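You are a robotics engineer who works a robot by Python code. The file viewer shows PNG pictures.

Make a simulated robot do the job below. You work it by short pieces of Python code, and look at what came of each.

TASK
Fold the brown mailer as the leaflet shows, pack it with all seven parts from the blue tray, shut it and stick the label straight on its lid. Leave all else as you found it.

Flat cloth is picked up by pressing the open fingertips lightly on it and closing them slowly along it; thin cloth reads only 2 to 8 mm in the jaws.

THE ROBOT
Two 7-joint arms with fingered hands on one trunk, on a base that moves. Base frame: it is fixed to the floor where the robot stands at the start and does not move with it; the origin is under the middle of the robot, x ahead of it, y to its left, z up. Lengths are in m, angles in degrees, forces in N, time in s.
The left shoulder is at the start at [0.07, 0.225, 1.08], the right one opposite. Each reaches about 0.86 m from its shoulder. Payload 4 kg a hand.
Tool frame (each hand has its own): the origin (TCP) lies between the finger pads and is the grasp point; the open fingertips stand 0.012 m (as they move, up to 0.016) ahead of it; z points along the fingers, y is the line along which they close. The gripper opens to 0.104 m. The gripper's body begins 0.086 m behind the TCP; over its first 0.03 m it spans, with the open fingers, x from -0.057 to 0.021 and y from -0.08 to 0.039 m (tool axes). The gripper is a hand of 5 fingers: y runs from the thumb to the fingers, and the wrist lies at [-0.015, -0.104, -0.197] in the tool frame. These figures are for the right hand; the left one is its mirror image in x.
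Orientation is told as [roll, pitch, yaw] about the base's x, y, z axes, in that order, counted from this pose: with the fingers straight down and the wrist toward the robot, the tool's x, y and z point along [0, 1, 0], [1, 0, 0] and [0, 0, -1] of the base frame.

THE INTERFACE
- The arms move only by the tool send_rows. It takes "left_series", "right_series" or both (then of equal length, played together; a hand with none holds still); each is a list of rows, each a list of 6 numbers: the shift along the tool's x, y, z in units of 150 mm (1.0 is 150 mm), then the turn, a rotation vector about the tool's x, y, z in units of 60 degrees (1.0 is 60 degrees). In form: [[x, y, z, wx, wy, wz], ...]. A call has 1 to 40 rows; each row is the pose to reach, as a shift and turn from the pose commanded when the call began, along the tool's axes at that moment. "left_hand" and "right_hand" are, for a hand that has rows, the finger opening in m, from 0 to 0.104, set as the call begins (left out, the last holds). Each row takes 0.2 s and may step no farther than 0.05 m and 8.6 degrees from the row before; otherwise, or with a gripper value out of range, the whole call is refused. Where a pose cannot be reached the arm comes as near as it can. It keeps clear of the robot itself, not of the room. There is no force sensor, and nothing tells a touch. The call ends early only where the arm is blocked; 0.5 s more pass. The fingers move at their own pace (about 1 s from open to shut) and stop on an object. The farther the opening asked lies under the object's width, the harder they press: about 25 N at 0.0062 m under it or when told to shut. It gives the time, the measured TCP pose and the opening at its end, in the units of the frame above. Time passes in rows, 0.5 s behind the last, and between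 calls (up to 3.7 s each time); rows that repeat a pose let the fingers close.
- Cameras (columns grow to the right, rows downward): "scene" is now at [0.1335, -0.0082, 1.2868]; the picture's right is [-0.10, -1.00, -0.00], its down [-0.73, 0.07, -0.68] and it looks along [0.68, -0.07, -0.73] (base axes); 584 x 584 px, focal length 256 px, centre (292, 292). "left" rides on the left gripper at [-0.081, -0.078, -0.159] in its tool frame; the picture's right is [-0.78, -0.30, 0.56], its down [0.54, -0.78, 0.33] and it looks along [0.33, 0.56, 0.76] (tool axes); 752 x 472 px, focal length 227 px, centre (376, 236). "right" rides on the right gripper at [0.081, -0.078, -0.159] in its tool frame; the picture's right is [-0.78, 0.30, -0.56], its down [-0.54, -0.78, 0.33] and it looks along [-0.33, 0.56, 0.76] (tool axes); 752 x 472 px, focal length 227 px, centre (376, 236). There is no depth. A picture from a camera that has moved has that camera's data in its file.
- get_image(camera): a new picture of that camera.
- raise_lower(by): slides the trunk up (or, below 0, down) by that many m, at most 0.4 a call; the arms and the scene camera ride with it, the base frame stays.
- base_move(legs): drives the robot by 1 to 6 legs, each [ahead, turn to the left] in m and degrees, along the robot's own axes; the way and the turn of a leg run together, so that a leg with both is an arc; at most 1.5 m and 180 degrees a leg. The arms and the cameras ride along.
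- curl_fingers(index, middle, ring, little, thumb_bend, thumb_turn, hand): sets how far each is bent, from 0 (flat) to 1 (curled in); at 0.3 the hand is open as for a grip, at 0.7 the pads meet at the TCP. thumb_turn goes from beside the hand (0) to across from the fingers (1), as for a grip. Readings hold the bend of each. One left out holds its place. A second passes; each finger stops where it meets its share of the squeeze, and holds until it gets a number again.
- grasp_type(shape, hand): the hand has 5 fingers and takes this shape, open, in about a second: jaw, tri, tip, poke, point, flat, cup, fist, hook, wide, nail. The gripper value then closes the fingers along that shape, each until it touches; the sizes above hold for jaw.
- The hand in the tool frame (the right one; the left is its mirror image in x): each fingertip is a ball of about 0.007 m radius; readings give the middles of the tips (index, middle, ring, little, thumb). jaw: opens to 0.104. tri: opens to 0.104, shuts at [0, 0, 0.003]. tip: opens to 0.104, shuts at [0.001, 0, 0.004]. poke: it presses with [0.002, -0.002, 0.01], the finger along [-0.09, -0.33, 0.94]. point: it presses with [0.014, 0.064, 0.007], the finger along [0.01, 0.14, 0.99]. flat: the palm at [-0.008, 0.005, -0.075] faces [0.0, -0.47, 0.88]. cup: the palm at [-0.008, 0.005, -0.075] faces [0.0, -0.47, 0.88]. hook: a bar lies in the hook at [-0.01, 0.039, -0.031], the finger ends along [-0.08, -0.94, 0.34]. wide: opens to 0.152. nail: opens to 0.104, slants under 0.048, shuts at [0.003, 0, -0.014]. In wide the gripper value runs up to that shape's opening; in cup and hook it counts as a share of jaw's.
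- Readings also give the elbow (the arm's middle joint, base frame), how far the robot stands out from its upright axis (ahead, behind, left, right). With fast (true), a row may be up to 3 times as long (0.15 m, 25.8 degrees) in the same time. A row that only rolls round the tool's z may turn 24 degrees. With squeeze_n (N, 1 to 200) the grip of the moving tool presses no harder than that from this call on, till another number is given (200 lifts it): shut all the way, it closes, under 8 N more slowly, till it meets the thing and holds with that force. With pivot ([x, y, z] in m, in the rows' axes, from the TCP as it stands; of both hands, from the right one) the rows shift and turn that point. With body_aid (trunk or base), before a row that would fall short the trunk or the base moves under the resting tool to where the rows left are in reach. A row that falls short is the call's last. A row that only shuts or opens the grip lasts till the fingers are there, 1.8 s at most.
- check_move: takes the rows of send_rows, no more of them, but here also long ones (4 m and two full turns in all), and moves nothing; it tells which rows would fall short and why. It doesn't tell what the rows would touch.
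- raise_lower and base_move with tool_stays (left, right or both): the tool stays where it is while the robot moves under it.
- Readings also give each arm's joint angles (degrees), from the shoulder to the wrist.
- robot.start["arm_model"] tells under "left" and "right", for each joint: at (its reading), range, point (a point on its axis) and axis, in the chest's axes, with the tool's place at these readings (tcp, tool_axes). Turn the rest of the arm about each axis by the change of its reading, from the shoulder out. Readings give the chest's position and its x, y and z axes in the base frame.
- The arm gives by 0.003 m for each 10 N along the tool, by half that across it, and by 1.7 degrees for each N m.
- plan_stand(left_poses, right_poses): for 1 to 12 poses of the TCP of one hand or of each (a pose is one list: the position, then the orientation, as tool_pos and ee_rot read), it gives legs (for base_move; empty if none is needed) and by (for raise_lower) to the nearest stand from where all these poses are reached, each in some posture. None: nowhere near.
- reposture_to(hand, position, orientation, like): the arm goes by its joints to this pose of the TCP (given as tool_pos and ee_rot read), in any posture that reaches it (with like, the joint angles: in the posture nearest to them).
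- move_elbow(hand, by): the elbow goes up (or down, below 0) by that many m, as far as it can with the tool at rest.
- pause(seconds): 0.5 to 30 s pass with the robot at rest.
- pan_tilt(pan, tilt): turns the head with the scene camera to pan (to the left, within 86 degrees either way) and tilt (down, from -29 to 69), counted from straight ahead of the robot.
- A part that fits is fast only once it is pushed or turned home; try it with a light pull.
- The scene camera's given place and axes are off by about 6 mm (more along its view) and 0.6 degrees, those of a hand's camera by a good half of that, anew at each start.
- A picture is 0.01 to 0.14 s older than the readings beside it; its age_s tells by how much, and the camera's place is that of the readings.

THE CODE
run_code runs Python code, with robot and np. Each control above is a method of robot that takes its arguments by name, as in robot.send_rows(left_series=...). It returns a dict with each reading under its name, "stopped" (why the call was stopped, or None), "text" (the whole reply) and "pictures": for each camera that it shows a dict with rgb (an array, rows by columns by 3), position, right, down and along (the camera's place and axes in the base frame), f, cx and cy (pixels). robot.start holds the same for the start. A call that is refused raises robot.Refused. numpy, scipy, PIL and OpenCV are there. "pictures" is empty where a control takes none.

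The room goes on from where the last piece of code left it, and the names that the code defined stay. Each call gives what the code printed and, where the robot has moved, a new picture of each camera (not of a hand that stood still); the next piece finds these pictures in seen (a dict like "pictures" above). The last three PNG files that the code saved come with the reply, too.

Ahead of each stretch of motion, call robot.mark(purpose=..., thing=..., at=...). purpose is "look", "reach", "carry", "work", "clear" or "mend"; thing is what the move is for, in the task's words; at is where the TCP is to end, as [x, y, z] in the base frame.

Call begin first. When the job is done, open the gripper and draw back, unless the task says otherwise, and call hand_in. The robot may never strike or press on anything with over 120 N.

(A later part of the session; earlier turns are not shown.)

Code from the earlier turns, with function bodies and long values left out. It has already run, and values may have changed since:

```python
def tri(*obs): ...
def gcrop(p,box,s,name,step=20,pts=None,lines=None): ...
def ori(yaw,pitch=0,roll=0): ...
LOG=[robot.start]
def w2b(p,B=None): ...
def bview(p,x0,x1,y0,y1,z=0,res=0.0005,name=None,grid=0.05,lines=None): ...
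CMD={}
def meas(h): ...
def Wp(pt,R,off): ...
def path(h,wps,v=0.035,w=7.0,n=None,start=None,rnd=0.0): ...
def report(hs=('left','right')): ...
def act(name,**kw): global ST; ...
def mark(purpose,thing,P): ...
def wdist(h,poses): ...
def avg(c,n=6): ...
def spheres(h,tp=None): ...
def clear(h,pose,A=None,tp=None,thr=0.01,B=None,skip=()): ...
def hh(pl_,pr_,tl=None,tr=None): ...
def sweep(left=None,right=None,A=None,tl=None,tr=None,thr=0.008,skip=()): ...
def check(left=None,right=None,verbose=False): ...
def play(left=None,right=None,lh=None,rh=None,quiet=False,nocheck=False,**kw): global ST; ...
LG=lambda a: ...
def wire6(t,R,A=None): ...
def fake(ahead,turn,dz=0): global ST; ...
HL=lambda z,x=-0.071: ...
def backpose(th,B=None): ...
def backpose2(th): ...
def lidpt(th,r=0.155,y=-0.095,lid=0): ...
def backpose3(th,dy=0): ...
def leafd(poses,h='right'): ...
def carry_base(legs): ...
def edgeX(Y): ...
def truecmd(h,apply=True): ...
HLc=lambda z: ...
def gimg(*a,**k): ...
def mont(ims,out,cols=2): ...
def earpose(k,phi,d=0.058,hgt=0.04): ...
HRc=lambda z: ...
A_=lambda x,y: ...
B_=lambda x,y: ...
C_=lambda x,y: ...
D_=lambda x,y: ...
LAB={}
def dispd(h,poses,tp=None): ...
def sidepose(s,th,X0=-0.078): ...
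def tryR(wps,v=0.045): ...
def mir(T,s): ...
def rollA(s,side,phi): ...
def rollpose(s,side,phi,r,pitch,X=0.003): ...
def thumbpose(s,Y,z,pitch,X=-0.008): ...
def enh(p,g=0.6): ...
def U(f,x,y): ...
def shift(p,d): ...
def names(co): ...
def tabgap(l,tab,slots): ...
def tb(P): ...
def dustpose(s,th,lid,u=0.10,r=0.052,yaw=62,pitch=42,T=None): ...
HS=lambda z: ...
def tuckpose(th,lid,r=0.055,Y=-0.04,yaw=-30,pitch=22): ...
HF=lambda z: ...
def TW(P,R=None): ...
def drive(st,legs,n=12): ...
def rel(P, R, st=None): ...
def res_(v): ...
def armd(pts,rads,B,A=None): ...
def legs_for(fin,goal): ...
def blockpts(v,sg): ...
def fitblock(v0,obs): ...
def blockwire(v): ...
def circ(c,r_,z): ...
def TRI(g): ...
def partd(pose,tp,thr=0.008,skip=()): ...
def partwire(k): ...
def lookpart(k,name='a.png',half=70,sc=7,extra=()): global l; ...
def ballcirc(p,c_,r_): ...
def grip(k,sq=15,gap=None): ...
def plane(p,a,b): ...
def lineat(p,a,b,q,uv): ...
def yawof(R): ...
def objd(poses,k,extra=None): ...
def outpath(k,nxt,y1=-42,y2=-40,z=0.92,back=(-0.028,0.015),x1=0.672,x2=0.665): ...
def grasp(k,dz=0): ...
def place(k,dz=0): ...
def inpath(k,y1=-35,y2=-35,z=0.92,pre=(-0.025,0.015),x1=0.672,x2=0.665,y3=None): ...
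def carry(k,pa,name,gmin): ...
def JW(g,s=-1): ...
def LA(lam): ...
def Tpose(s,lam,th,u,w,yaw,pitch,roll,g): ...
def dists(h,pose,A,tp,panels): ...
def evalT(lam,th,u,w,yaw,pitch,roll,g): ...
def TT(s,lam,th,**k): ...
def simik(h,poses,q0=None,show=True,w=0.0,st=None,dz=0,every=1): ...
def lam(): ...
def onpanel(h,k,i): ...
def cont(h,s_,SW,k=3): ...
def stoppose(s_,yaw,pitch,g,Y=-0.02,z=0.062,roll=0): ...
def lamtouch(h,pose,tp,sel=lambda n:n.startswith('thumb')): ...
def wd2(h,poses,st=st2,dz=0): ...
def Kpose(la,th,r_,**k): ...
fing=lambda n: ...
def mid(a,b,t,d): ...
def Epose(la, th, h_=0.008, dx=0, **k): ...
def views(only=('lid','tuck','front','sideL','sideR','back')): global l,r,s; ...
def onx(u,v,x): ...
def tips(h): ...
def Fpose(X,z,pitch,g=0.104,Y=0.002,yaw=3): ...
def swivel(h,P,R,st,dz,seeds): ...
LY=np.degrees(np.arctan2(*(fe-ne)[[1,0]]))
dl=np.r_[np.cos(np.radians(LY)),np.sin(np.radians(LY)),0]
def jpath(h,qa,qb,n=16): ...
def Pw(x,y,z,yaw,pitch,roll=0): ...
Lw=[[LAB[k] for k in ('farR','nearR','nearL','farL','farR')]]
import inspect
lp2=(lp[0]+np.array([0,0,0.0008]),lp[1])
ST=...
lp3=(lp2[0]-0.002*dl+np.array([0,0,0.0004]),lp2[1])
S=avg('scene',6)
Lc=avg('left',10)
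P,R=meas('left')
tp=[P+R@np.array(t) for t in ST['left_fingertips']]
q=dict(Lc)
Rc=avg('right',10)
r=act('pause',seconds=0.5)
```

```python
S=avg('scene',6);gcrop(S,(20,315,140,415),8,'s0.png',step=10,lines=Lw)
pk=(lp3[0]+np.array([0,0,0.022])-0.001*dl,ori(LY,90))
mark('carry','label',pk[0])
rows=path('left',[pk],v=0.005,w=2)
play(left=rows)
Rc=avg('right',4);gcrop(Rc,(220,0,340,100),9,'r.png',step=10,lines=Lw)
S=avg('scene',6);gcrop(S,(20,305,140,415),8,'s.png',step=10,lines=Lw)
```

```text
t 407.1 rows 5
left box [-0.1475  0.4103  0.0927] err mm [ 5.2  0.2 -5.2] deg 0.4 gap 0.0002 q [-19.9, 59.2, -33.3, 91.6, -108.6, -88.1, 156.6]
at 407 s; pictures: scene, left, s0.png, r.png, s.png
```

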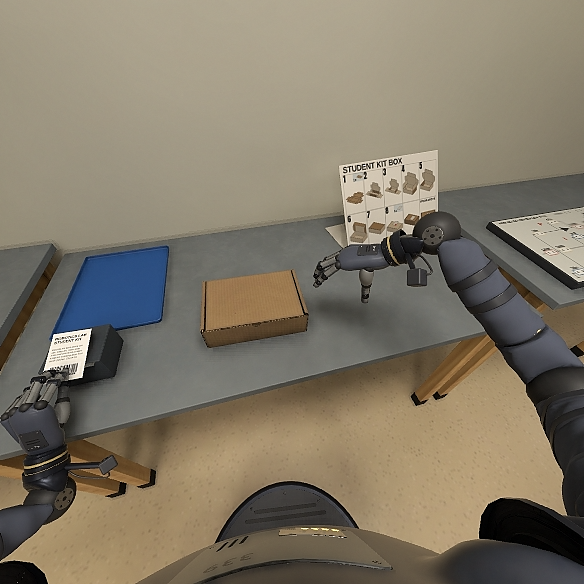

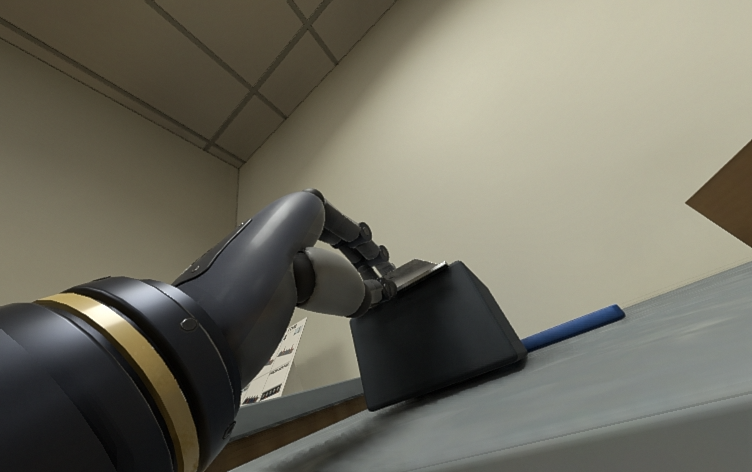

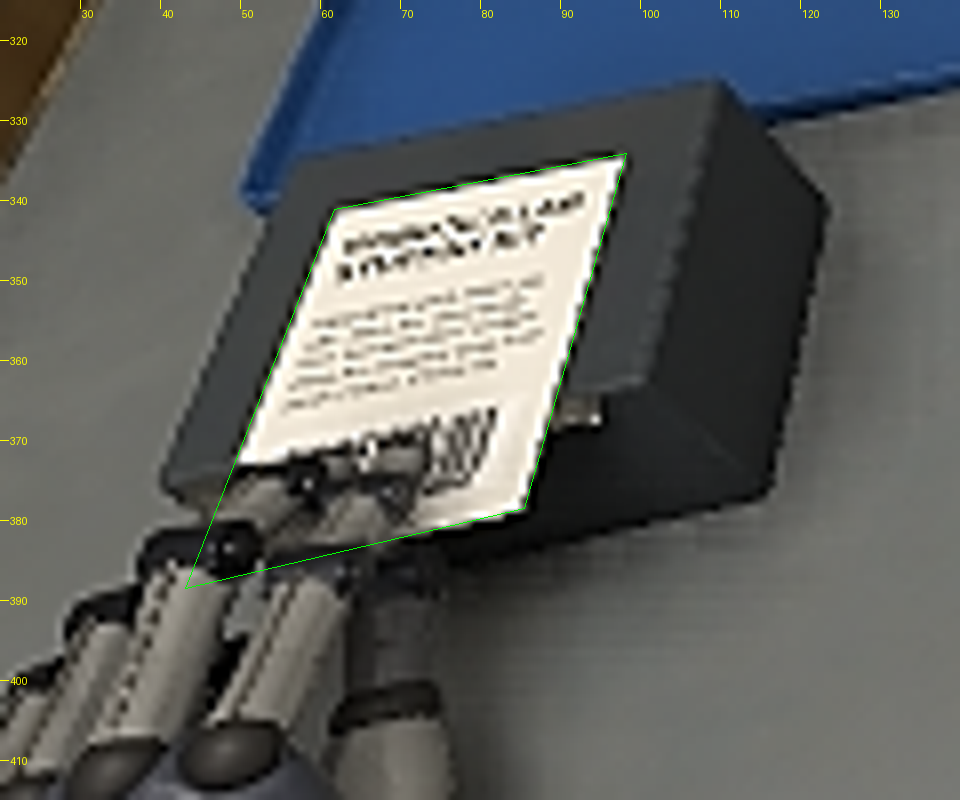

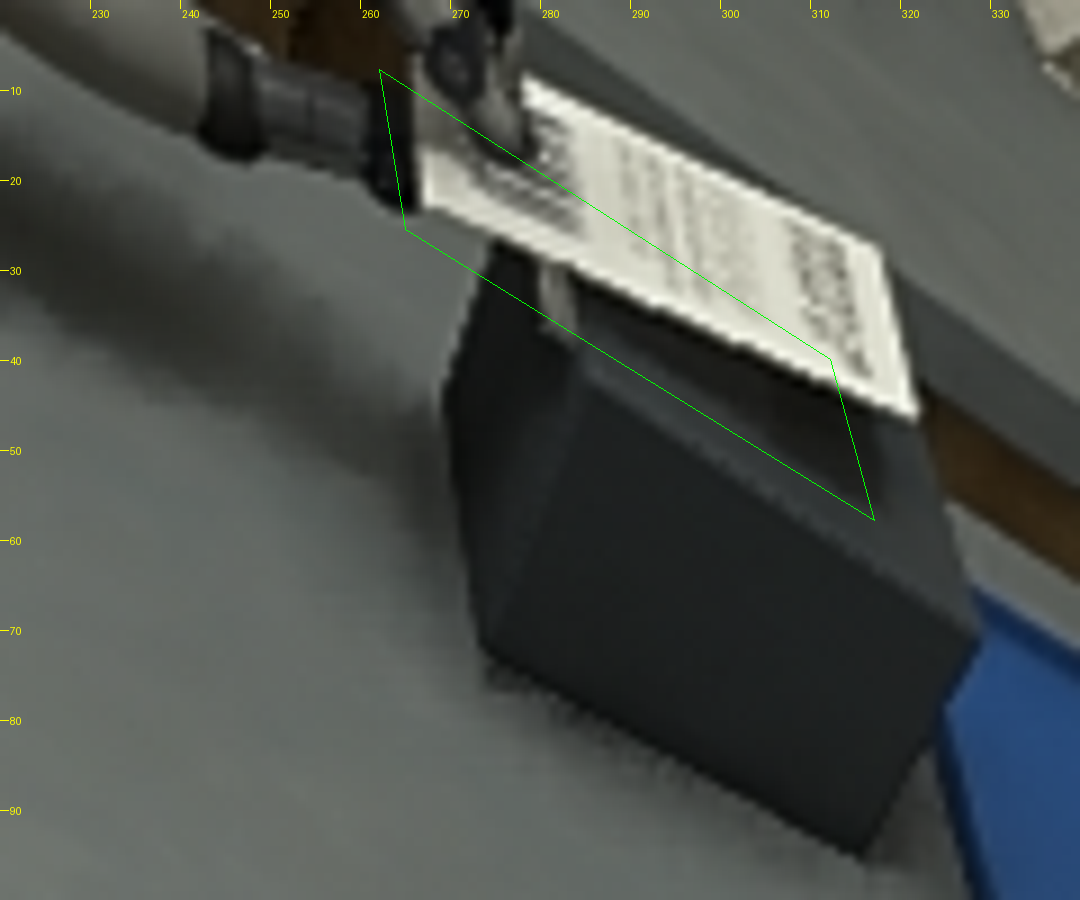

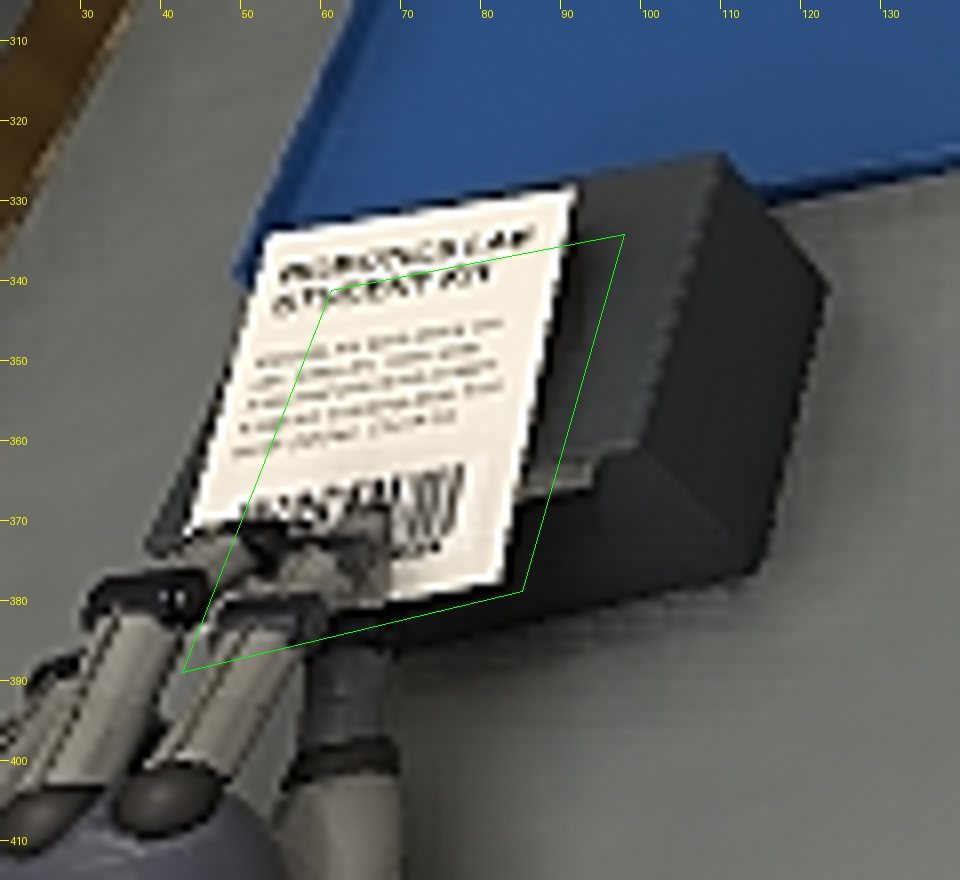

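```python
Lc=avg('left',10)
P,R=meas('left');tp=[P+R@np.array(t) for t in ST['left_fingertips']];print(np.round(tp,4),ST['left_fingertips'])
q=dict(Lc);q['rgb']=np.clip((Lc['rgb']/255.)**0.55*300,0,255).astype(np.uint8)
gcrop(q,(350,235,470,325),9,'l.png',step=10,pts=tp)
gcrop(q,(330,230,560,430),5,'l2.png',step=20,pts=[LAB['dBot'],LAB['dNearR'],LAB['dFarR']])
print(robot.check_move(left_series=[[0,0,0,0,0,0]])['text'])
```

```text
[[0.5342 0.3318 0.893 ]
 [0.5295 0.3469 0.8939]
 [0.462  0.3518 0.8888]
 [0.4546 0.3626 0.889 ]
 [0.5352 0.3392 0.88  ]] [[-0.0068, 0.0, 0.0021], [0.0088, 0.0009, -0.0001], [0.0247, -0.0046, -0.0658], [0.0366, -0.0044, -0.0714], [0.0003, -0.013, 0.0044]]
every row is in reach
left fingertips at the last pose, as now bent (base frame): [[0.531, 0.331, 0.897], [0.527, 0.346, 0.898], [0.46, 0.351, 0.892], [0.452, 0.362, 0.892], [0.532, 0.338, 0.884]]
at 407 s; pictures: scene, l.png, l2.png
```

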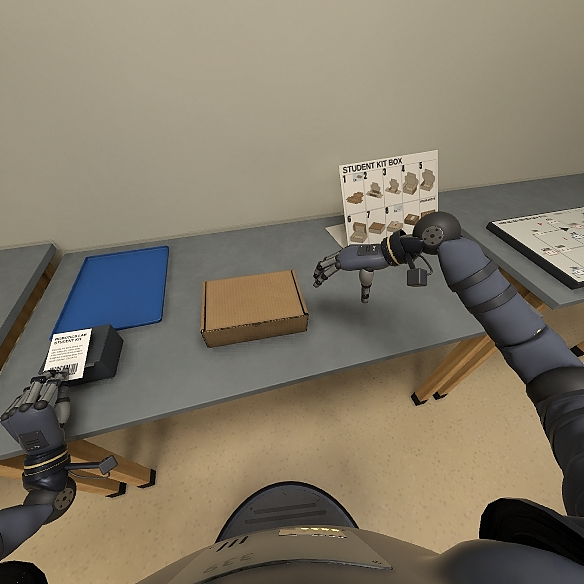

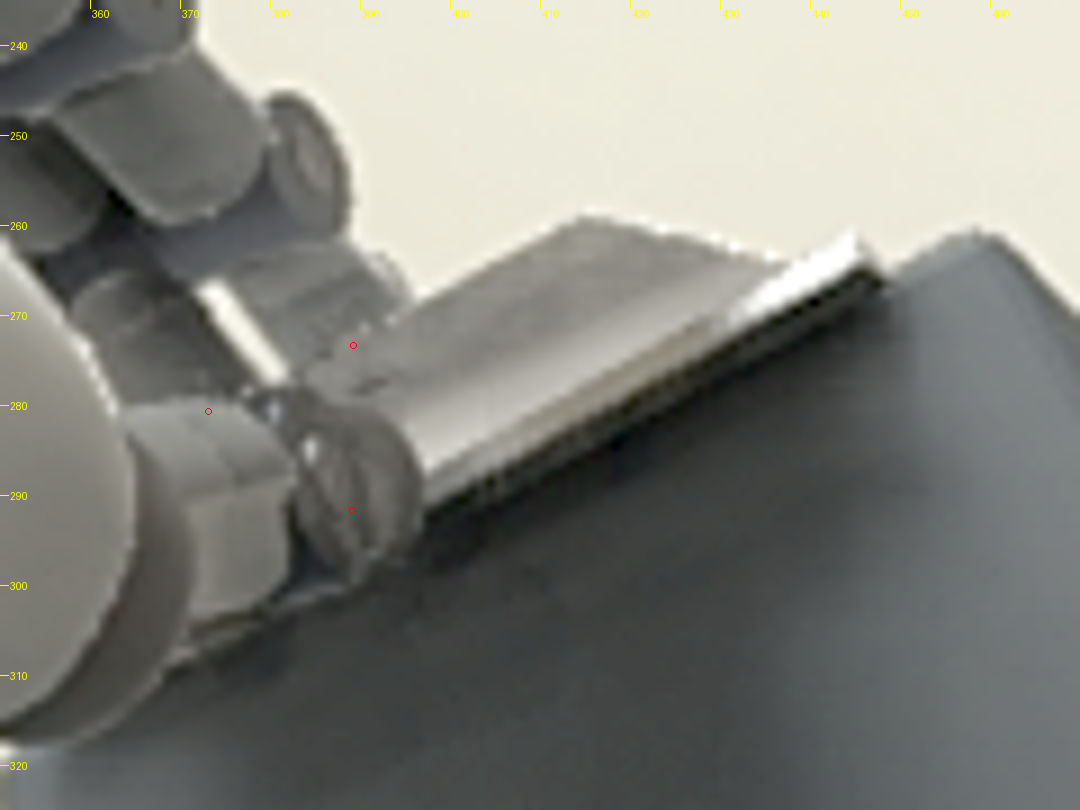

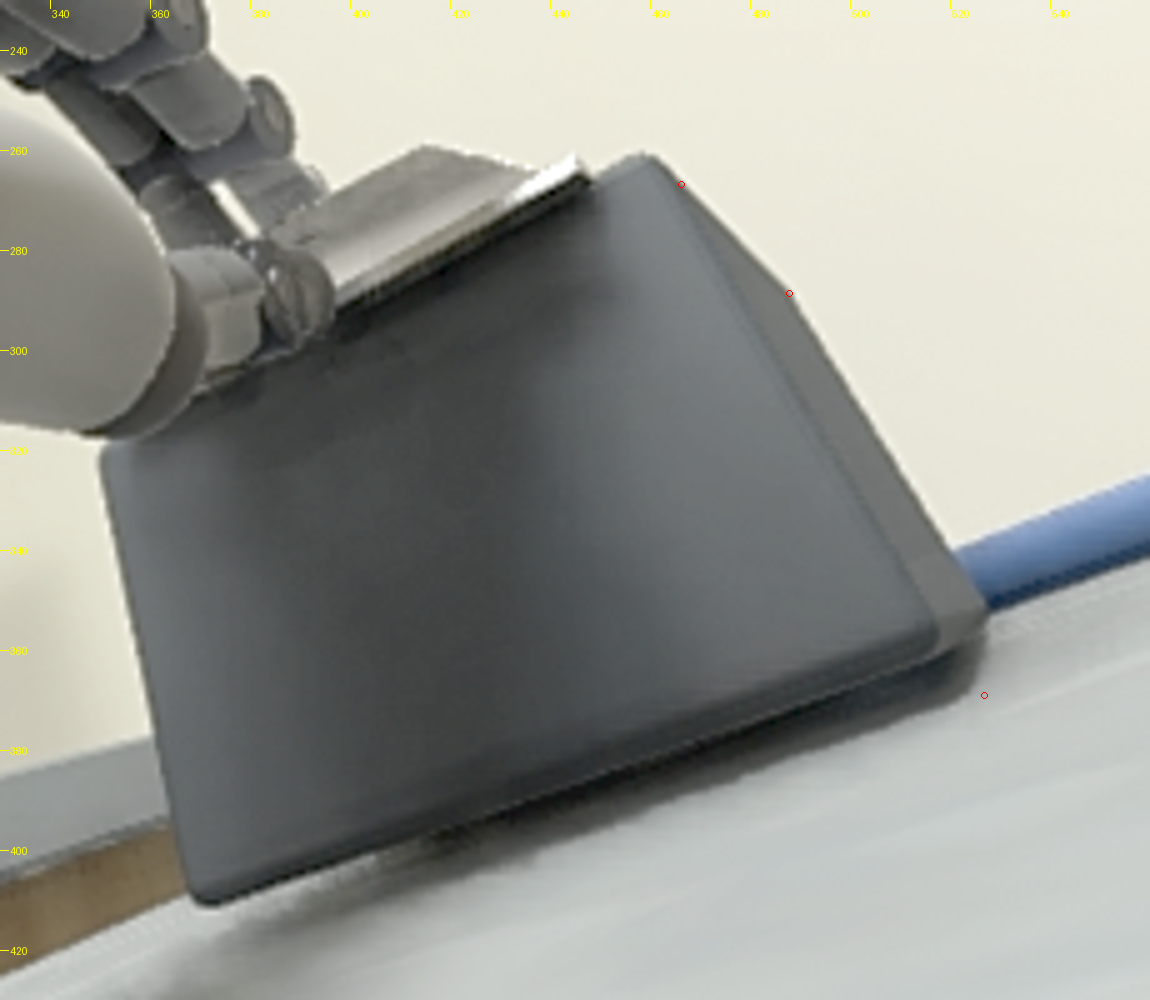

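```python
a=(np.r_[pk[0][:2]-0.002*dl[:2],0.8805],ori(LY,90.5))
b=(a[0]-0.020*dl+np.array([0,0,0.002]),ori(LY,90.5))
mark('mend','label',b[0])
rows=path('left',[a+(0.005,),b+(0.007,)],w=2,rnd=0.6)
play(left=rows)
print(ST['left_fingertips'])
Lc=avg('left',6);q=dict(Lc);q['rgb']=np.clip((Lc['rgb']/255.)**0.55*300,0,255).astype(np.uint8)
gcrop(q,(330,230,560,430),5,'l2.png',step=20,pts=[LAB['dBot'],LAB['dNearR'],LAB['dFarR']])
Rc=avg('right',4);gcrop(Rc,(220,0,340,100),9,'r.png',step=10,lines=Lw)
S=avg('scene',6);gcrop(S,(20,305,140,415),8,'s.png',step=10,lines=Lw)
```

```text
t 408.7 rows 7
left box [-0.1714  0.4097  0.0805] err mm [ 3.4  0.6 -1.7] deg 0.3 gap 0.0002 q [-21.7, 57.7, -34.3, 89.9, -110.6, -91.5, 157.3]
[[-0.0064, 0.0023, 0.0024], [0.0082, 0.002, 0.0013], [0.0247, -0.0046, -0.0658], [0.0366, -0.0044, -0.0714], [0.0004, -0.0092, 0.003]]
at 409 s; pictures: scene, left, l2.png, r.png, s.png
```

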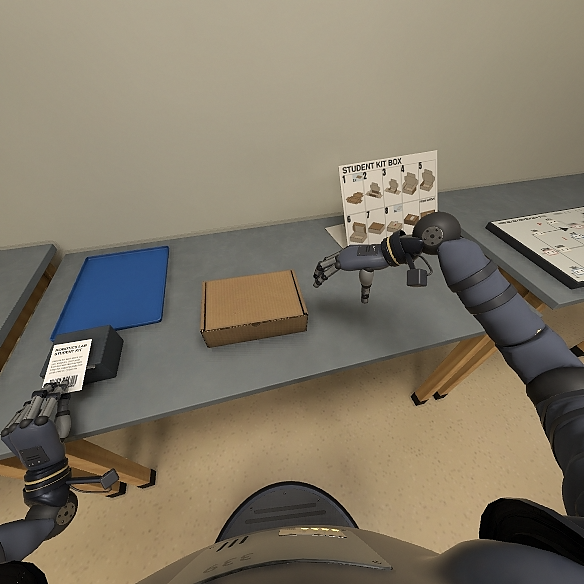

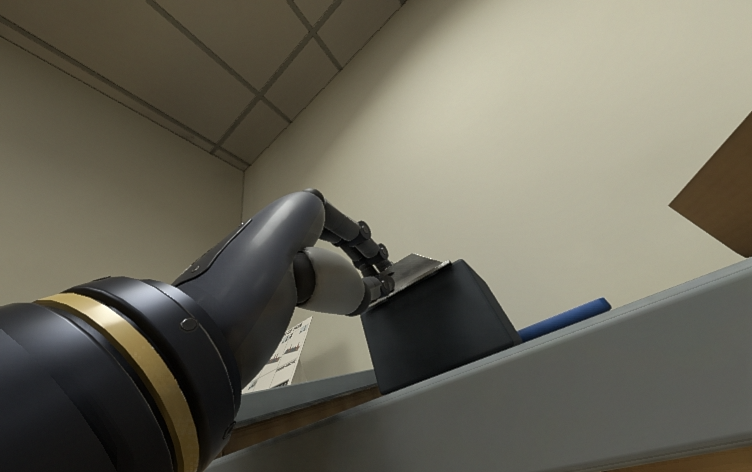

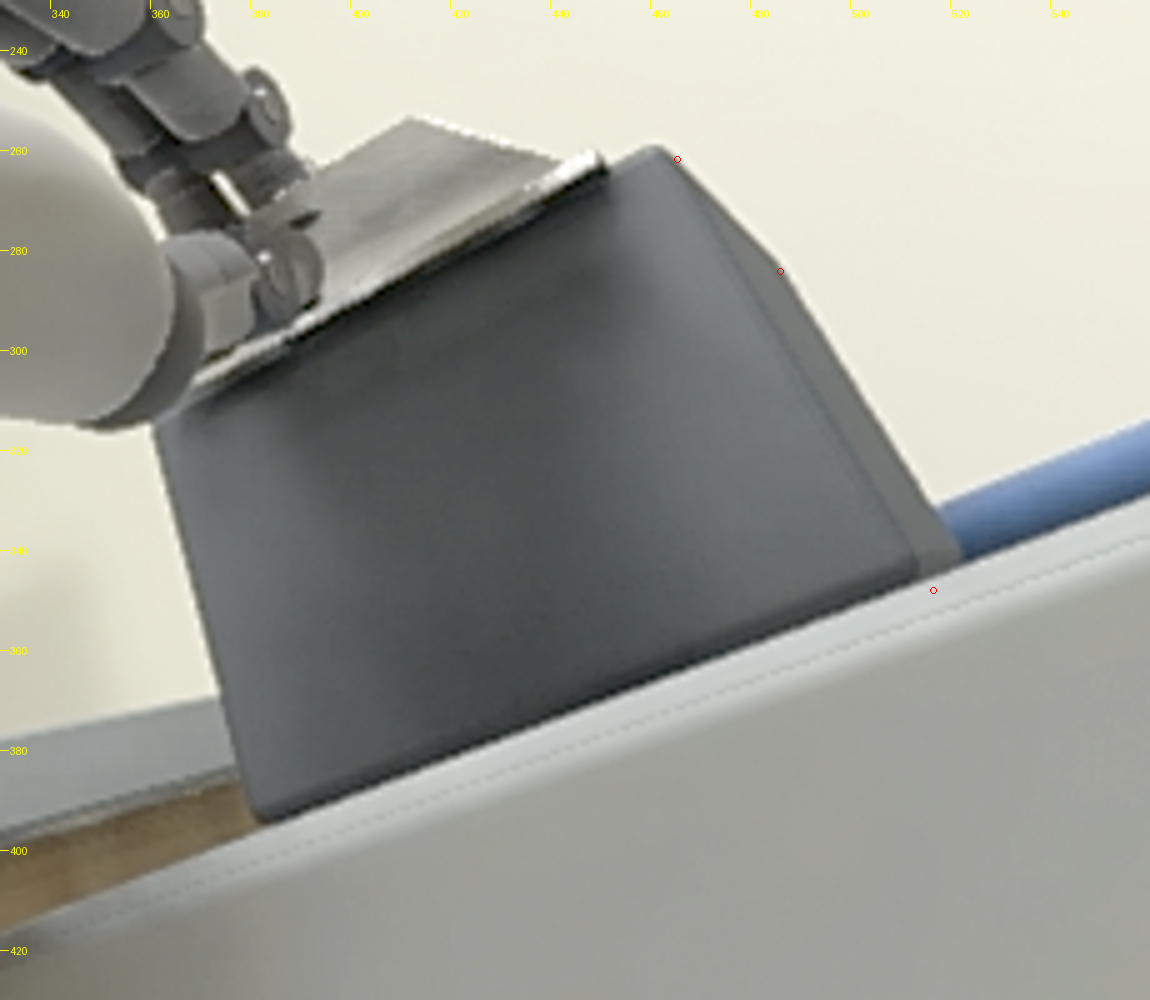

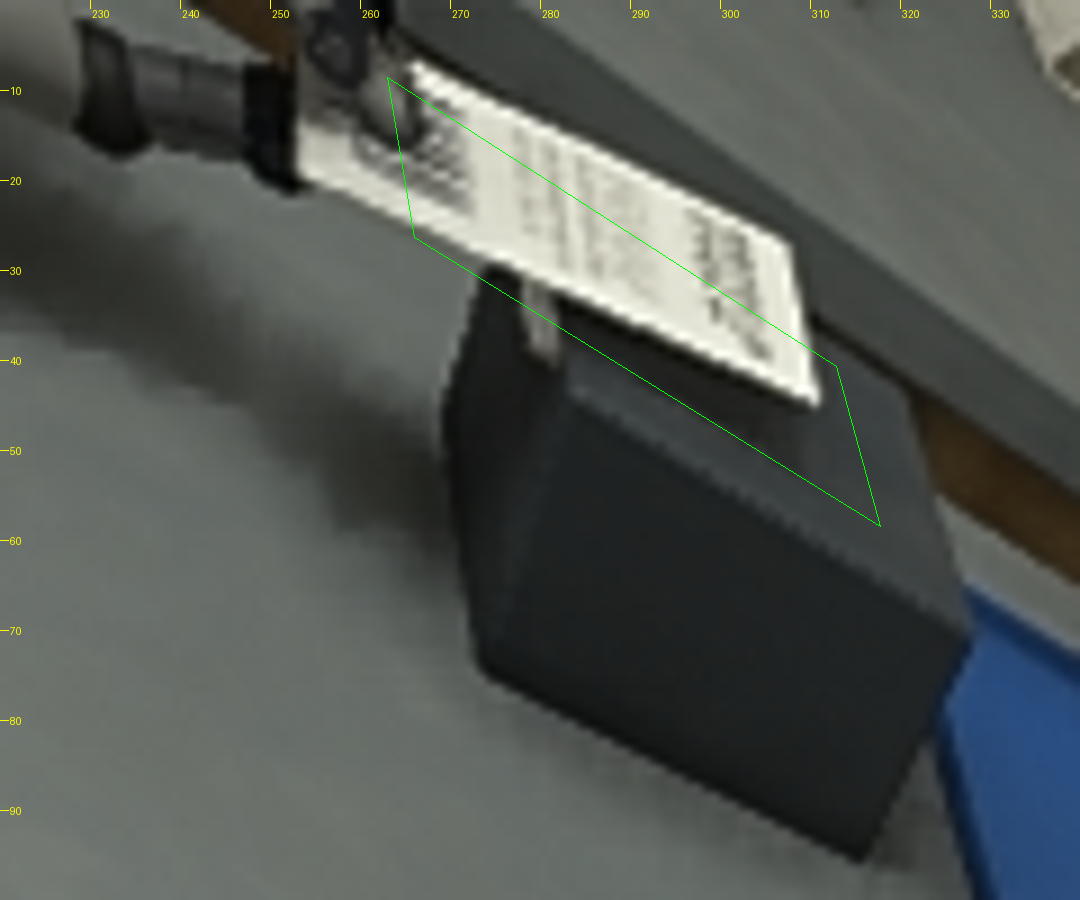

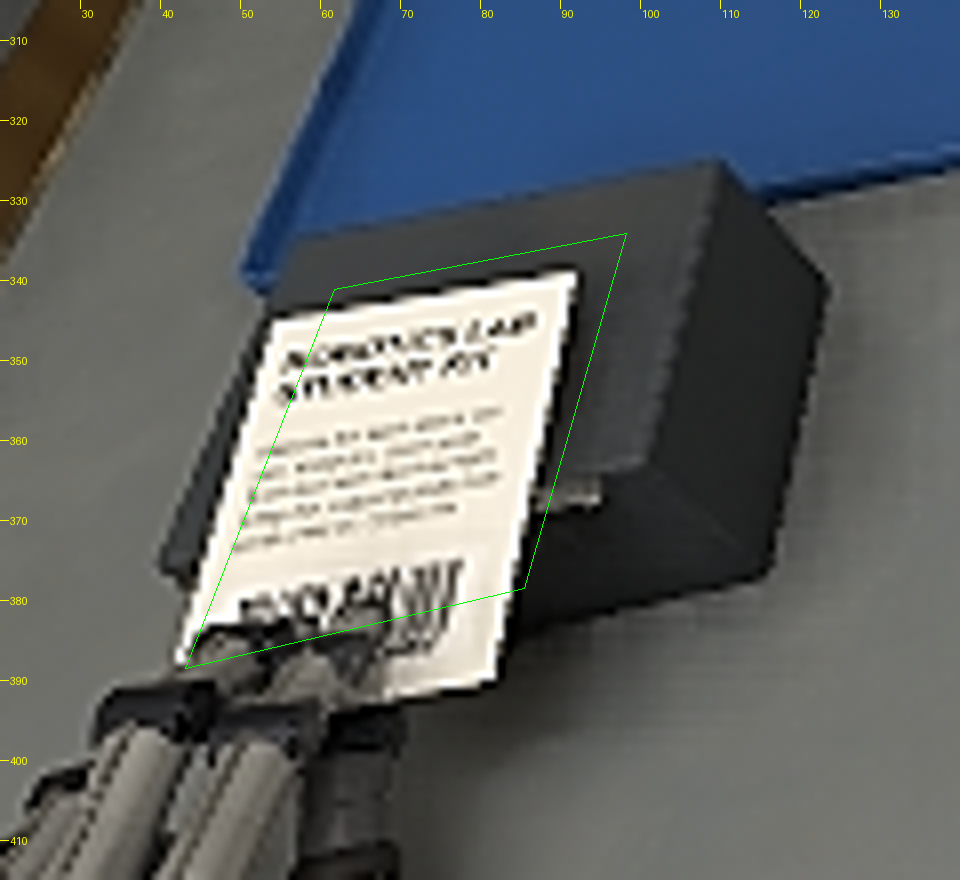

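```python
from scipy.optimize import least_squares
P,R=meas('left')
fR=tri((S,92.1,338.7),(Rc,311.2,45.2));fL=tri((S,53.9,345.0),(Rc,307.7,27));nR=tri((S,82,390),(Rc,253,19.3),(Lc,411.5,253.3))
for k,x in (('fR',fR),('fL',fL),('nR',nR)):print(k,x,((x[0]-P)@R).round(4))
print(np.linalg.norm(fR[0]-fL[0]),np.linalg.norm(fR[0]-nR[0]))
d=(fR[0]-nR[0])@R;print('tilt toward fingers',np.degrees(np.arctan2(d[1],d[2])),'yaw in hand',np.degrees(np.arctan2(d[0],d[2])))
d=(fL[0]-fR[0])@R;print('roll',np.degrees(np.arctan2(d[1],d[0])),'skew',np.degrees(np.arctan2(d[2],d[0])))
```

```text
fR (array([0.613 , 0.3115, 0.892 ]), [0.0, 0.0]) [-0.04    0.0104  0.1006]
fL (array([0.6018, 0.3878, 0.894 ]), [0.0004, 0.0004]) [0.0371 0.0125 0.1018]
nR (array([0.4991, 0.2932, 0.8743]), [0.0005, 0.0022, 0.0026]) [-0.0396 -0.0065 -0.0149]
0.07711968920383065 0.11671151786596688
tilt toward fingers 8.321805479249603 yaw in hand -0.16378332973526036
roll 1.5568083097438075 skew 0.9353621991907429
at 409 s; pictures: none, as the robot has not moved
```

```python
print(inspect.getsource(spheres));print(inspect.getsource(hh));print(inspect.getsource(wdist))
LF=np.array([-0.0015,0.0114,0.1010]);LN=np.array([-0.0008,-0.0057,-0.0140])
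def lay(pitch,X=0.059,Y=-0.010,z=0.0808,yaw=0,roll=0): return Wp((X,Y,z),ori(yaw,pitch,roll),LF)
for pt in (72,70,68,66,64,62):
    p=lay(pt);print(pt,w2b(p[0]).round(4),'near edge',w2b(p[0]+p[1]@LN).round(4),clear('left',p,tp=np.array(ST['left_fingertips']),thr=0.02),clear('left',p,tp=TRI(0.012),thr=0.02))
for yaw in (60,70,80,90):
    p=Wp((0.041,0.012,0.092),ori(yaw,1),JW(0.035,-1)[0])
    print('yaw',yaw,wdist('right',p) if True else '');simik('right',path('right',[p]),every=100)
    print(hh(lay(66),p,TRI(0.0),JW(0.035,-1)), w2b(p[0]+JW(0.035,-1)@p[1].T).round(4))
```

```text
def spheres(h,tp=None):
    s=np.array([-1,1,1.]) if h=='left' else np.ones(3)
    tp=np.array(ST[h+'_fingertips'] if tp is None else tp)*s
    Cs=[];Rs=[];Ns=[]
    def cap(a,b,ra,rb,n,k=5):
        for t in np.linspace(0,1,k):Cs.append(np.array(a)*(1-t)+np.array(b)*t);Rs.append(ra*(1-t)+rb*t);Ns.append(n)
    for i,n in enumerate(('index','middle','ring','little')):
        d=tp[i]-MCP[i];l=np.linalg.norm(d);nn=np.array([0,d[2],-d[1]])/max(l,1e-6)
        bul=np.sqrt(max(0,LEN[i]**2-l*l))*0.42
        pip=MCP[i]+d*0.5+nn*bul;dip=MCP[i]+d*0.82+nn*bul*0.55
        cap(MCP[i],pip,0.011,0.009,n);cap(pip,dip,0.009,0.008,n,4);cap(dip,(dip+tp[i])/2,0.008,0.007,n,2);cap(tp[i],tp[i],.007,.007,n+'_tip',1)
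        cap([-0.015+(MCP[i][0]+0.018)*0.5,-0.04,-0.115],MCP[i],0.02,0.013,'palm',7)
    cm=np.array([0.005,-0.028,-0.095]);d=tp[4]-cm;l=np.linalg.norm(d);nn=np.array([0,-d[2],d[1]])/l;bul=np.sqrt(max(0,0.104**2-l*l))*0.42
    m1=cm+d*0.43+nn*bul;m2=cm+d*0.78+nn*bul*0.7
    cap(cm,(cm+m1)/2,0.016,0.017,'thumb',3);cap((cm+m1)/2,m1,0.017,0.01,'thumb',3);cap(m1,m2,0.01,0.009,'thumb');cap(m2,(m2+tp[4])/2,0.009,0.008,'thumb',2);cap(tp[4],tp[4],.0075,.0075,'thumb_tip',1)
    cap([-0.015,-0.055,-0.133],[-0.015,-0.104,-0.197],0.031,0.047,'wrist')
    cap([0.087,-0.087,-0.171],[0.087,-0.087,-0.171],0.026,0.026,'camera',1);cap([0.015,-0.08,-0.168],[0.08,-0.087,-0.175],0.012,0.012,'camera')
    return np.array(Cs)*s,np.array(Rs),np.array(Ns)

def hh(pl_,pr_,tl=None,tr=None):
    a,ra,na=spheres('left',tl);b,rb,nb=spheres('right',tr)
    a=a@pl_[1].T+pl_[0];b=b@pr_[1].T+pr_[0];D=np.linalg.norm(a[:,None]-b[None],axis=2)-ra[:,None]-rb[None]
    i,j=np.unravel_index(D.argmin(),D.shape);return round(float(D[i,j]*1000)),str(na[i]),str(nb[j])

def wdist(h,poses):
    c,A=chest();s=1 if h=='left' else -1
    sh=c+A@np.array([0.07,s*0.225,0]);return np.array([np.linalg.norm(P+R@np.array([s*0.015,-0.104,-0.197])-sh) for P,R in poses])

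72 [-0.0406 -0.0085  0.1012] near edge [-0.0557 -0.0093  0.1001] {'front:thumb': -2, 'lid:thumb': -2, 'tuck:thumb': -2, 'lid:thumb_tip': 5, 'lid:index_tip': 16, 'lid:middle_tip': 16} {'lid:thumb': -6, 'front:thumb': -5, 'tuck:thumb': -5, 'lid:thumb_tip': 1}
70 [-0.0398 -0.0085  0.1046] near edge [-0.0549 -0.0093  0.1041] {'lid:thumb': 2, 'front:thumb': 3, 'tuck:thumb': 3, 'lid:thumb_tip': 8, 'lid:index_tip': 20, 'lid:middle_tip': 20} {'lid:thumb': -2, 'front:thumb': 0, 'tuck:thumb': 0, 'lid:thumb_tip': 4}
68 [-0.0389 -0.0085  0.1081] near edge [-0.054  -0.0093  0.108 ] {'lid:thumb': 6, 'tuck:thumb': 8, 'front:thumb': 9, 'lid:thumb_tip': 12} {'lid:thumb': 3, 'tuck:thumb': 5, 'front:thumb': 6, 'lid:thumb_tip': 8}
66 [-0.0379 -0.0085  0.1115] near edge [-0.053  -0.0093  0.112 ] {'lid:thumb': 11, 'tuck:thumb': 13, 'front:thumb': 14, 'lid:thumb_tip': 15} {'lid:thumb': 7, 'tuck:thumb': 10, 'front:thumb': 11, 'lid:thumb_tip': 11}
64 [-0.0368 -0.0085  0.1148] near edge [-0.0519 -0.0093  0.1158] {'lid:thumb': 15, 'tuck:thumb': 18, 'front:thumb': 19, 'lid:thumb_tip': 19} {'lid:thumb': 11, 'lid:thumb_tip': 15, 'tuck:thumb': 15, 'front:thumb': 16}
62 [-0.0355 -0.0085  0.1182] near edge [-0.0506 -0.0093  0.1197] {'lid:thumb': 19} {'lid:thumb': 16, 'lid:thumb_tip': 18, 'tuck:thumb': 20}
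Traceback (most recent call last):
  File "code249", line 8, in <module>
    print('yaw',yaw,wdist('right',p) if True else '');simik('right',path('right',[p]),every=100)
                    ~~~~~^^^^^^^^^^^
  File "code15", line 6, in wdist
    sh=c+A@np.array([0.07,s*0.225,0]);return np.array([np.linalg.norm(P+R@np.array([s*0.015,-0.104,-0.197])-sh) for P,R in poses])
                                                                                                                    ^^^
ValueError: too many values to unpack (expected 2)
at 409 s; pictures: none, as the robot has not moved
```

```python
for yaw in (60,70,80,90):
    p=Wp((0.041,0.012,0.092),ori(yaw,1),JW(0.035,-1)[0])
    print('yaw',yaw,wdist('right',[p]));simik('right',path('right',[p]),every=100)
    print(hh(lay(68),p,TRI(0.0),JW(0.035,-1)), w2b(p[0]+JW(0.035,-1)@p[1].T).round(4), check(right=path('right',[p])))
hov=lay(70,z=0.094)
via=Pw(0.56,0.20,0.955,8.5,78)
rowsL=path('left',[(CMD['left'][0]+np.array([0,0,0.035])-0.003*dl,ori(LY,87),0.02),via,shift(hov,(-0.005,0.05,0.02)),hov+(0.02,)],v=0.04,w=4,rnd=1.0)
print(len(rowsL),check(left=rowsL));simik('left',rowsL,every=3)
for r_ in rowsL: print(w2b(r_[0]).round(3),'far',w2b(r_[0]+r_[1]@LF).round(3),clear('left',r_,thr=0.015))
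```

```text
yaw 60 [0.5777]
[ 42.  38. -32. 103.  77. -76. -27.] err 0 margin 39 elbow [-0.4  -0.43  0.21]
[ 60.   5. -48.  59.  62. -69. -31.] err 0 margin 28 elbow [-0.28 -0.26  0.24]
(38, 'index_tip', 'thumb') [[ 0.041   0.012   0.092 ]
 [ 0.0557  0.0035  0.0914]
 [ 0.0707 -0.004   0.0957]
 [ 0.0831 -0.0121  0.1092]
 [ 0.0213 -0.0341  0.0921]] True
yaw 70 [0.5984]
[ 43.  38. -32. 102.  78. -76. -29.] err 0 margin 39 elbow [-0.4  -0.43  0.21]
[ 63.   2. -47.  49.  69. -71. -46.] err 0 margin 25 elbow [-0.27 -0.24  0.26]
(49, 'index_tip', 'thumb') [[ 0.041   0.012   0.092 ]
 [ 0.057   0.0062  0.0914]
 [ 0.073   0.0014  0.0957]
 [ 0.0866 -0.0044  0.1092]
 [ 0.0296 -0.0369  0.0921]] True
yaw 80 [0.6206]
[ 43.  38. -32. 101.  79. -77. -30.] err 0 margin 38 elbow [-0.39 -0.43  0.21]
[ 68.  -2. -47.  36.  75. -75. -62.] err 0 margin 21 elbow [-0.26 -0.22  0.28]
(59, 'index_tip', 'thumb') [[ 0.041   0.012   0.092 ]
 [ 0.0577  0.0091  0.0914]
 [ 0.0744  0.0071  0.0957]
 [ 0.0888  0.0038  0.1092]
 [ 0.0383 -0.0381  0.0921]] True
yaw 90 [0.6435]
[ 43.  38. -32. 100.  80. -77. -32.] err 0 margin 38 elbow [-0.39 -0.43  0.21]
[ 78. -12. -46.   7.  81. -78. -86.] err 2 margin 5 elbow [-0.24 -0.17  0.34]
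CHECK ['right hand would fall short: row 8 (row 8: the arm is stretched; short by 0.005 m and 1.0 degrees; the last pose is in reach with the trunk moved by -0.05 m; with body_aid the robot looks for a place from which the rows are in reach)']
(60, 'middle_tip', 'index') [[ 0.041   0.012   0.092 ]
 [ 0.058   0.012   0.0914]
 [ 0.0747  0.0129  0.0957]
 [ 0.0895  0.0122  0.1092]
 [ 0.047  -0.0378  0.0921]] False
15 True
[ -26.   62.  -33.   97. -107.  -91.  154.] err 0 margin 18 elbow [-0.54  0.53  0.24]
[ -24.   63.  -32.  114. -101.  -80.  137.] err 0 margin 30 elbow [-0.53  0.53  0.24]
[-12.  48. -37. 121. -95. -64. 115.] err 0 margin 23 elbow [-0.52  0.48  0.17]
[  1.  30. -43. 114. -90. -56.  99.] err 0 margin 30 elbow [-0.48  0.38  0.1 ]
[  9.  15. -48. 103. -89. -55.  92.] err 0 margin 38 elbow [-0.44  0.3   0.08]
[ 11.   9. -50.  95. -92. -57.  94.] err 0 margin 32 elbow [-0.43  0.26  0.08]
[-0.176  0.408  0.101] far [-0.075  0.411  0.11 ] {}
[-0.173  0.395  0.117] far [-0.072  0.398  0.122] {}
[-0.165  0.368  0.128] far [-0.064  0.37   0.13 ] {}
[-0.154  0.332  0.138] far [-0.053  0.334  0.135] {}
[-0.144  0.296  0.147] far [-0.042  0.298  0.14 ] {}
[-0.132  0.261  0.152] far [-0.03   0.262  0.141] {}
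[-0.118  0.225  0.151] far [-0.017  0.226  0.139] {}
[-0.104  0.19   0.149] far [-0.003  0.19   0.134] {}
[-0.09   0.154  0.146] far [0.01  0.154 0.129] {}
[-0.076  0.119  0.144] far [0.024 0.118 0.124] {}
[-0.061  0.083  0.141] far [0.038 0.082 0.12 ] {}
[-0.05   0.052  0.137] far [0.049 0.05  0.114] {}
[-0.044  0.027  0.132] far [0.055 0.026 0.108] {}
[-0.042  0.009  0.125] far [0.057 0.008 0.101] {}
[-0.04  -0.009  0.118] far [ 0.059 -0.01   0.094] {}
at 409 s; pictures: scene
```

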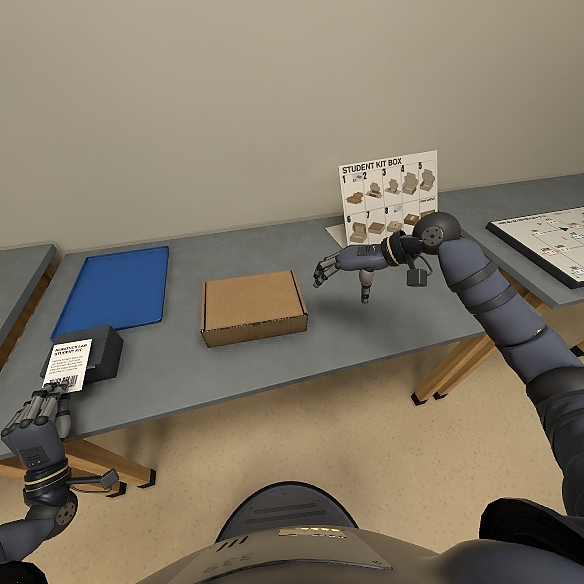

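```python
def pin(X,z,Y=0.010,yaw=77,pitch=-1.5,g=0.035): return Wp((X,Y,z),ori(yaw,pitch),JW(g,-1)[0])
rh_=pin(0.045,0.145)
rowsR=[CMD['right']]*4+path('right',[rh_],n=len(rowsL)-4)
print(wdist('right',[rh_,pin(0.043,0.088)]))
sweep(left=rowsL,right=rowsR,tr=JW(0.06,-1))
mark('carry','label',hov[0])
play(left=rowsL,right=rowsR,rh=0.035)
S=avg('scene',8);Rc=avg('right',8);Lc=avg('left',4)
gcrop(S,(180,240,330,370),7,'s.png',step=10)
gcrop(Rc,(200,80,560,400),3,'r.png',step=20)
print(ST['left_fingertips'],ST['right_fingertips'])
```

```text
[0.6135 0.6184]
t 412.3 rows 15
left box [-0.0364 -0.0101  0.1168] err mm [ 3.4 -1.6 -1. ] deg 0.2 gap 0.0002 q [12.5, 9.6, -51.0, 94.2, -91.2, -57.8, 95.2]
right box [ 0.0475 -0.0158  0.1483] err mm [ 2.2 -0.7 -1. ] deg 0.4 gap 0.0364 q [71.4, -1.4, -46.8, 40.4, 72.8, -78.7, -53.6]
[[-0.0064, 0.0023, 0.0024], [0.0081, 0.0025, 0.0005], [0.0247, -0.0046, -0.0658], [0.0366, -0.0044, -0.0714], [0.0002, -0.0084, 0.0027]] [[0.0065, 0.0245, 0.0038], [-0.0113, 0.0251, 0.0033], [-0.0274, 0.0263, -0.0003], [-0.0419, 0.0266, -0.012], [0.0002, -0.0248, 0.0032]]
at 412 s; pictures: scene, right, left, s.png, r.png
```

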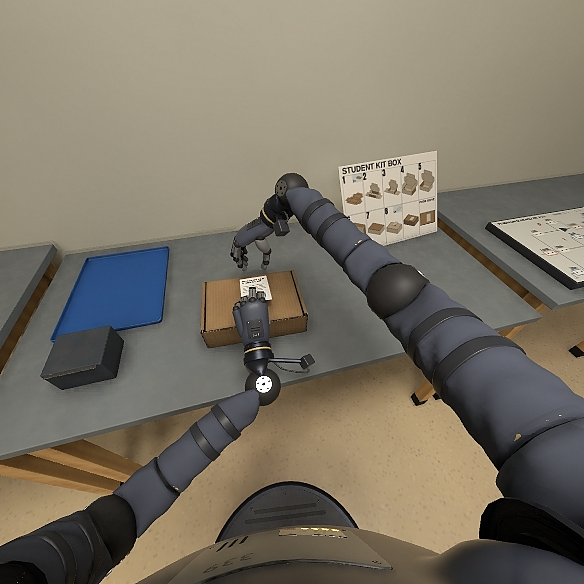

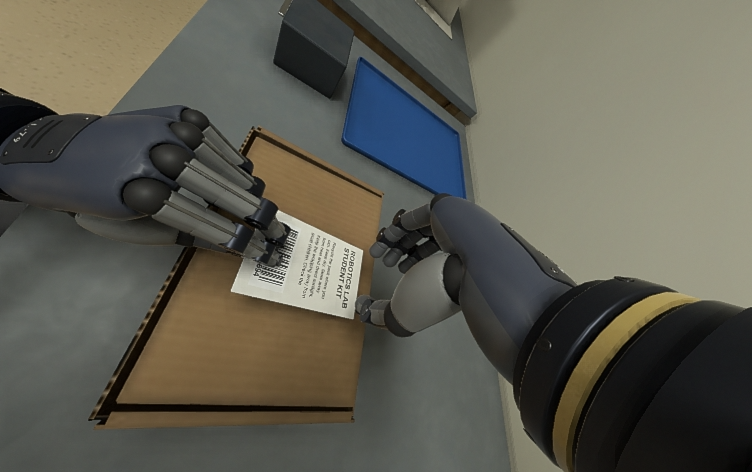

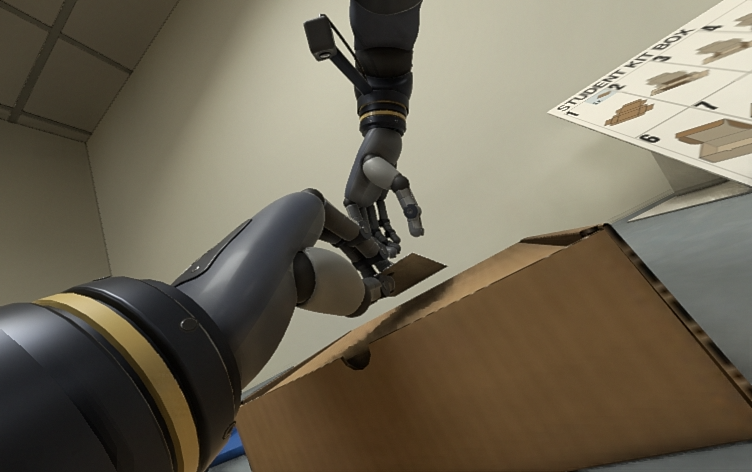

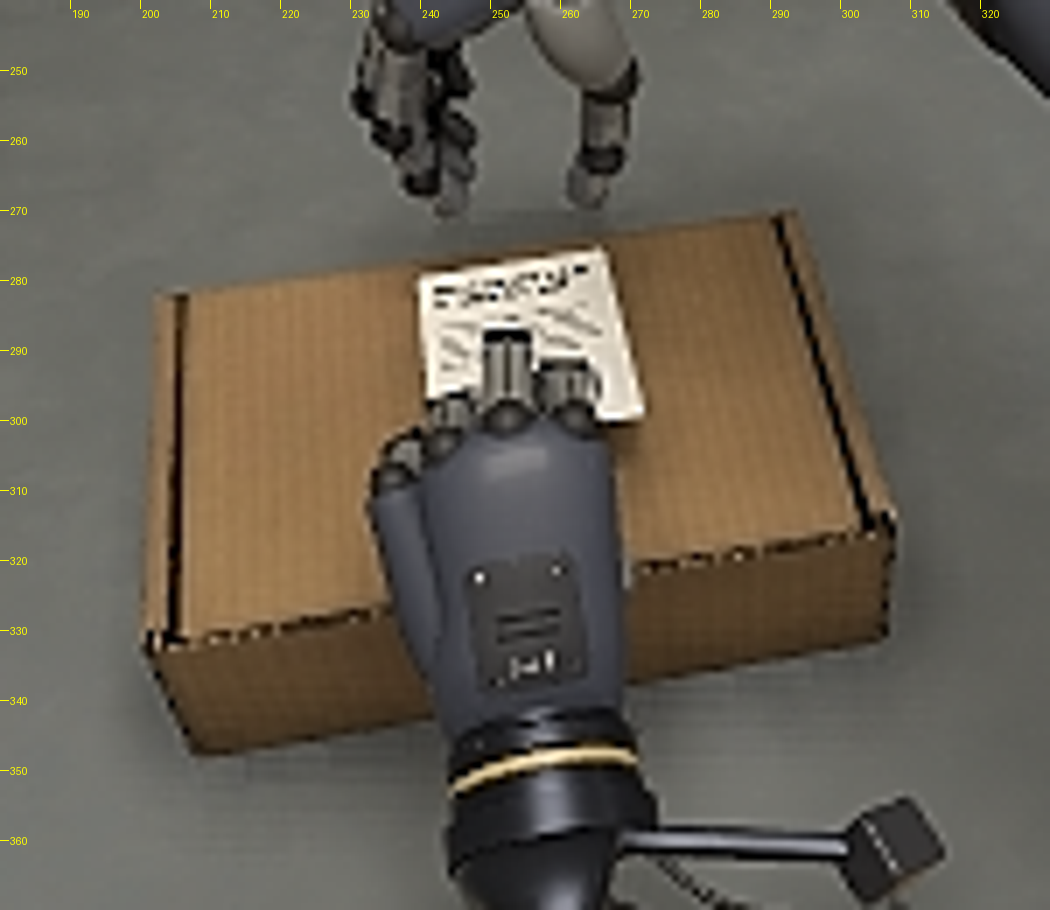

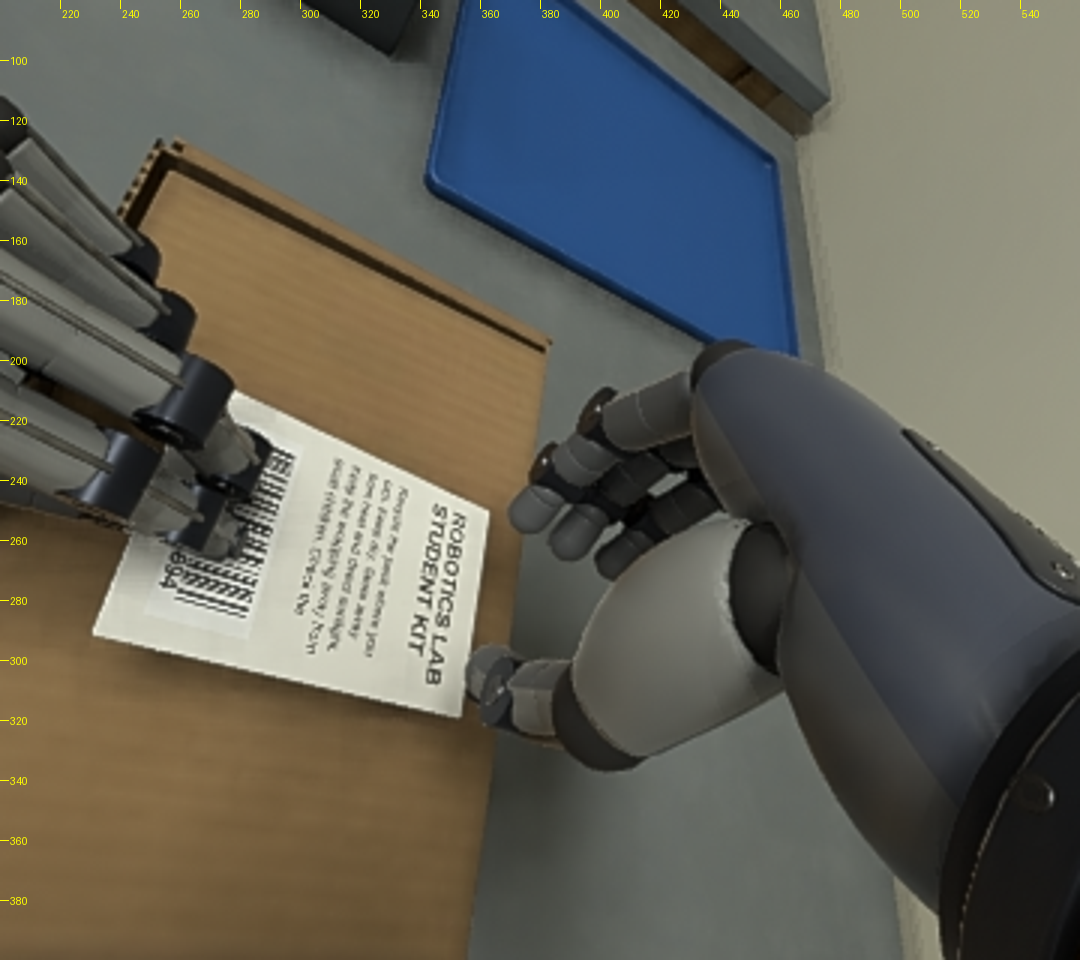

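```python
gcrop(Lc,(370,235,470,315),10,'l.png',step=10)
o={'nR':[(S,272,299.3),(Rc,230.7,291.3)],'fR':[(S,265.9,275.0),(Rc,353.7,318.8)],'fL':[(S,239.7,279.2),(Rc,363,250.3)]}
P,R=meas('left');Q={}
for k,v in o.items():
    X,e=tri(*v);Q[k]=w2b(X);print(k,Q[k].round(4),e,((X-P)@R).round(4))
d=Q['fR']-Q['nR'];print('long edge yaw',np.degrees(np.arctan2(d[1],d[0])),'slope',np.degrees(np.arctan2(d[2],d[0])),np.linalg.norm(d))
d=Q['fL']-Q['fR'];print('far edge yaw',np.degrees(np.arctan2(-d[0],d[1])),'roll',np.degrees(np.arctan2(d[2],d[1])),np.linalg.norm(d))
bview(Rc,-0.11,0.11,-0.15,0.15,z=0.080,res=0.0003,name='b.png',grid=0.02,lines=[[Q['nR'],Q['fR'],Q['fL']]])
bview(S,-0.11,0.11,-0.15,0.15,z=0.080,res=0.0003,name='b2.png',grid=0.02,lines=[[Q['nR'],Q['fR'],Q['fL']]])
```

```text
nR [-0.0506 -0.0486  0.1139] [0.0006, 0.0006] [-0.0384 -0.0077 -0.0125]
fR [ 0.0592 -0.0477  0.0976] [0.0003, 0.0003] [-0.0378  0.0148  0.0962]
fL [0.0581 0.0269 0.0963] [0.0, 0.0] [0.0367 0.0132 0.0959]
long edge yaw 0.4944973956524111 slope -8.443987367136705 0.11098979166319224
far edge yaw 0.8373028155528195 roll -0.9910950313192635 0.07452489393865062
at 412 s; pictures: l.png, b.png, b2.png
```

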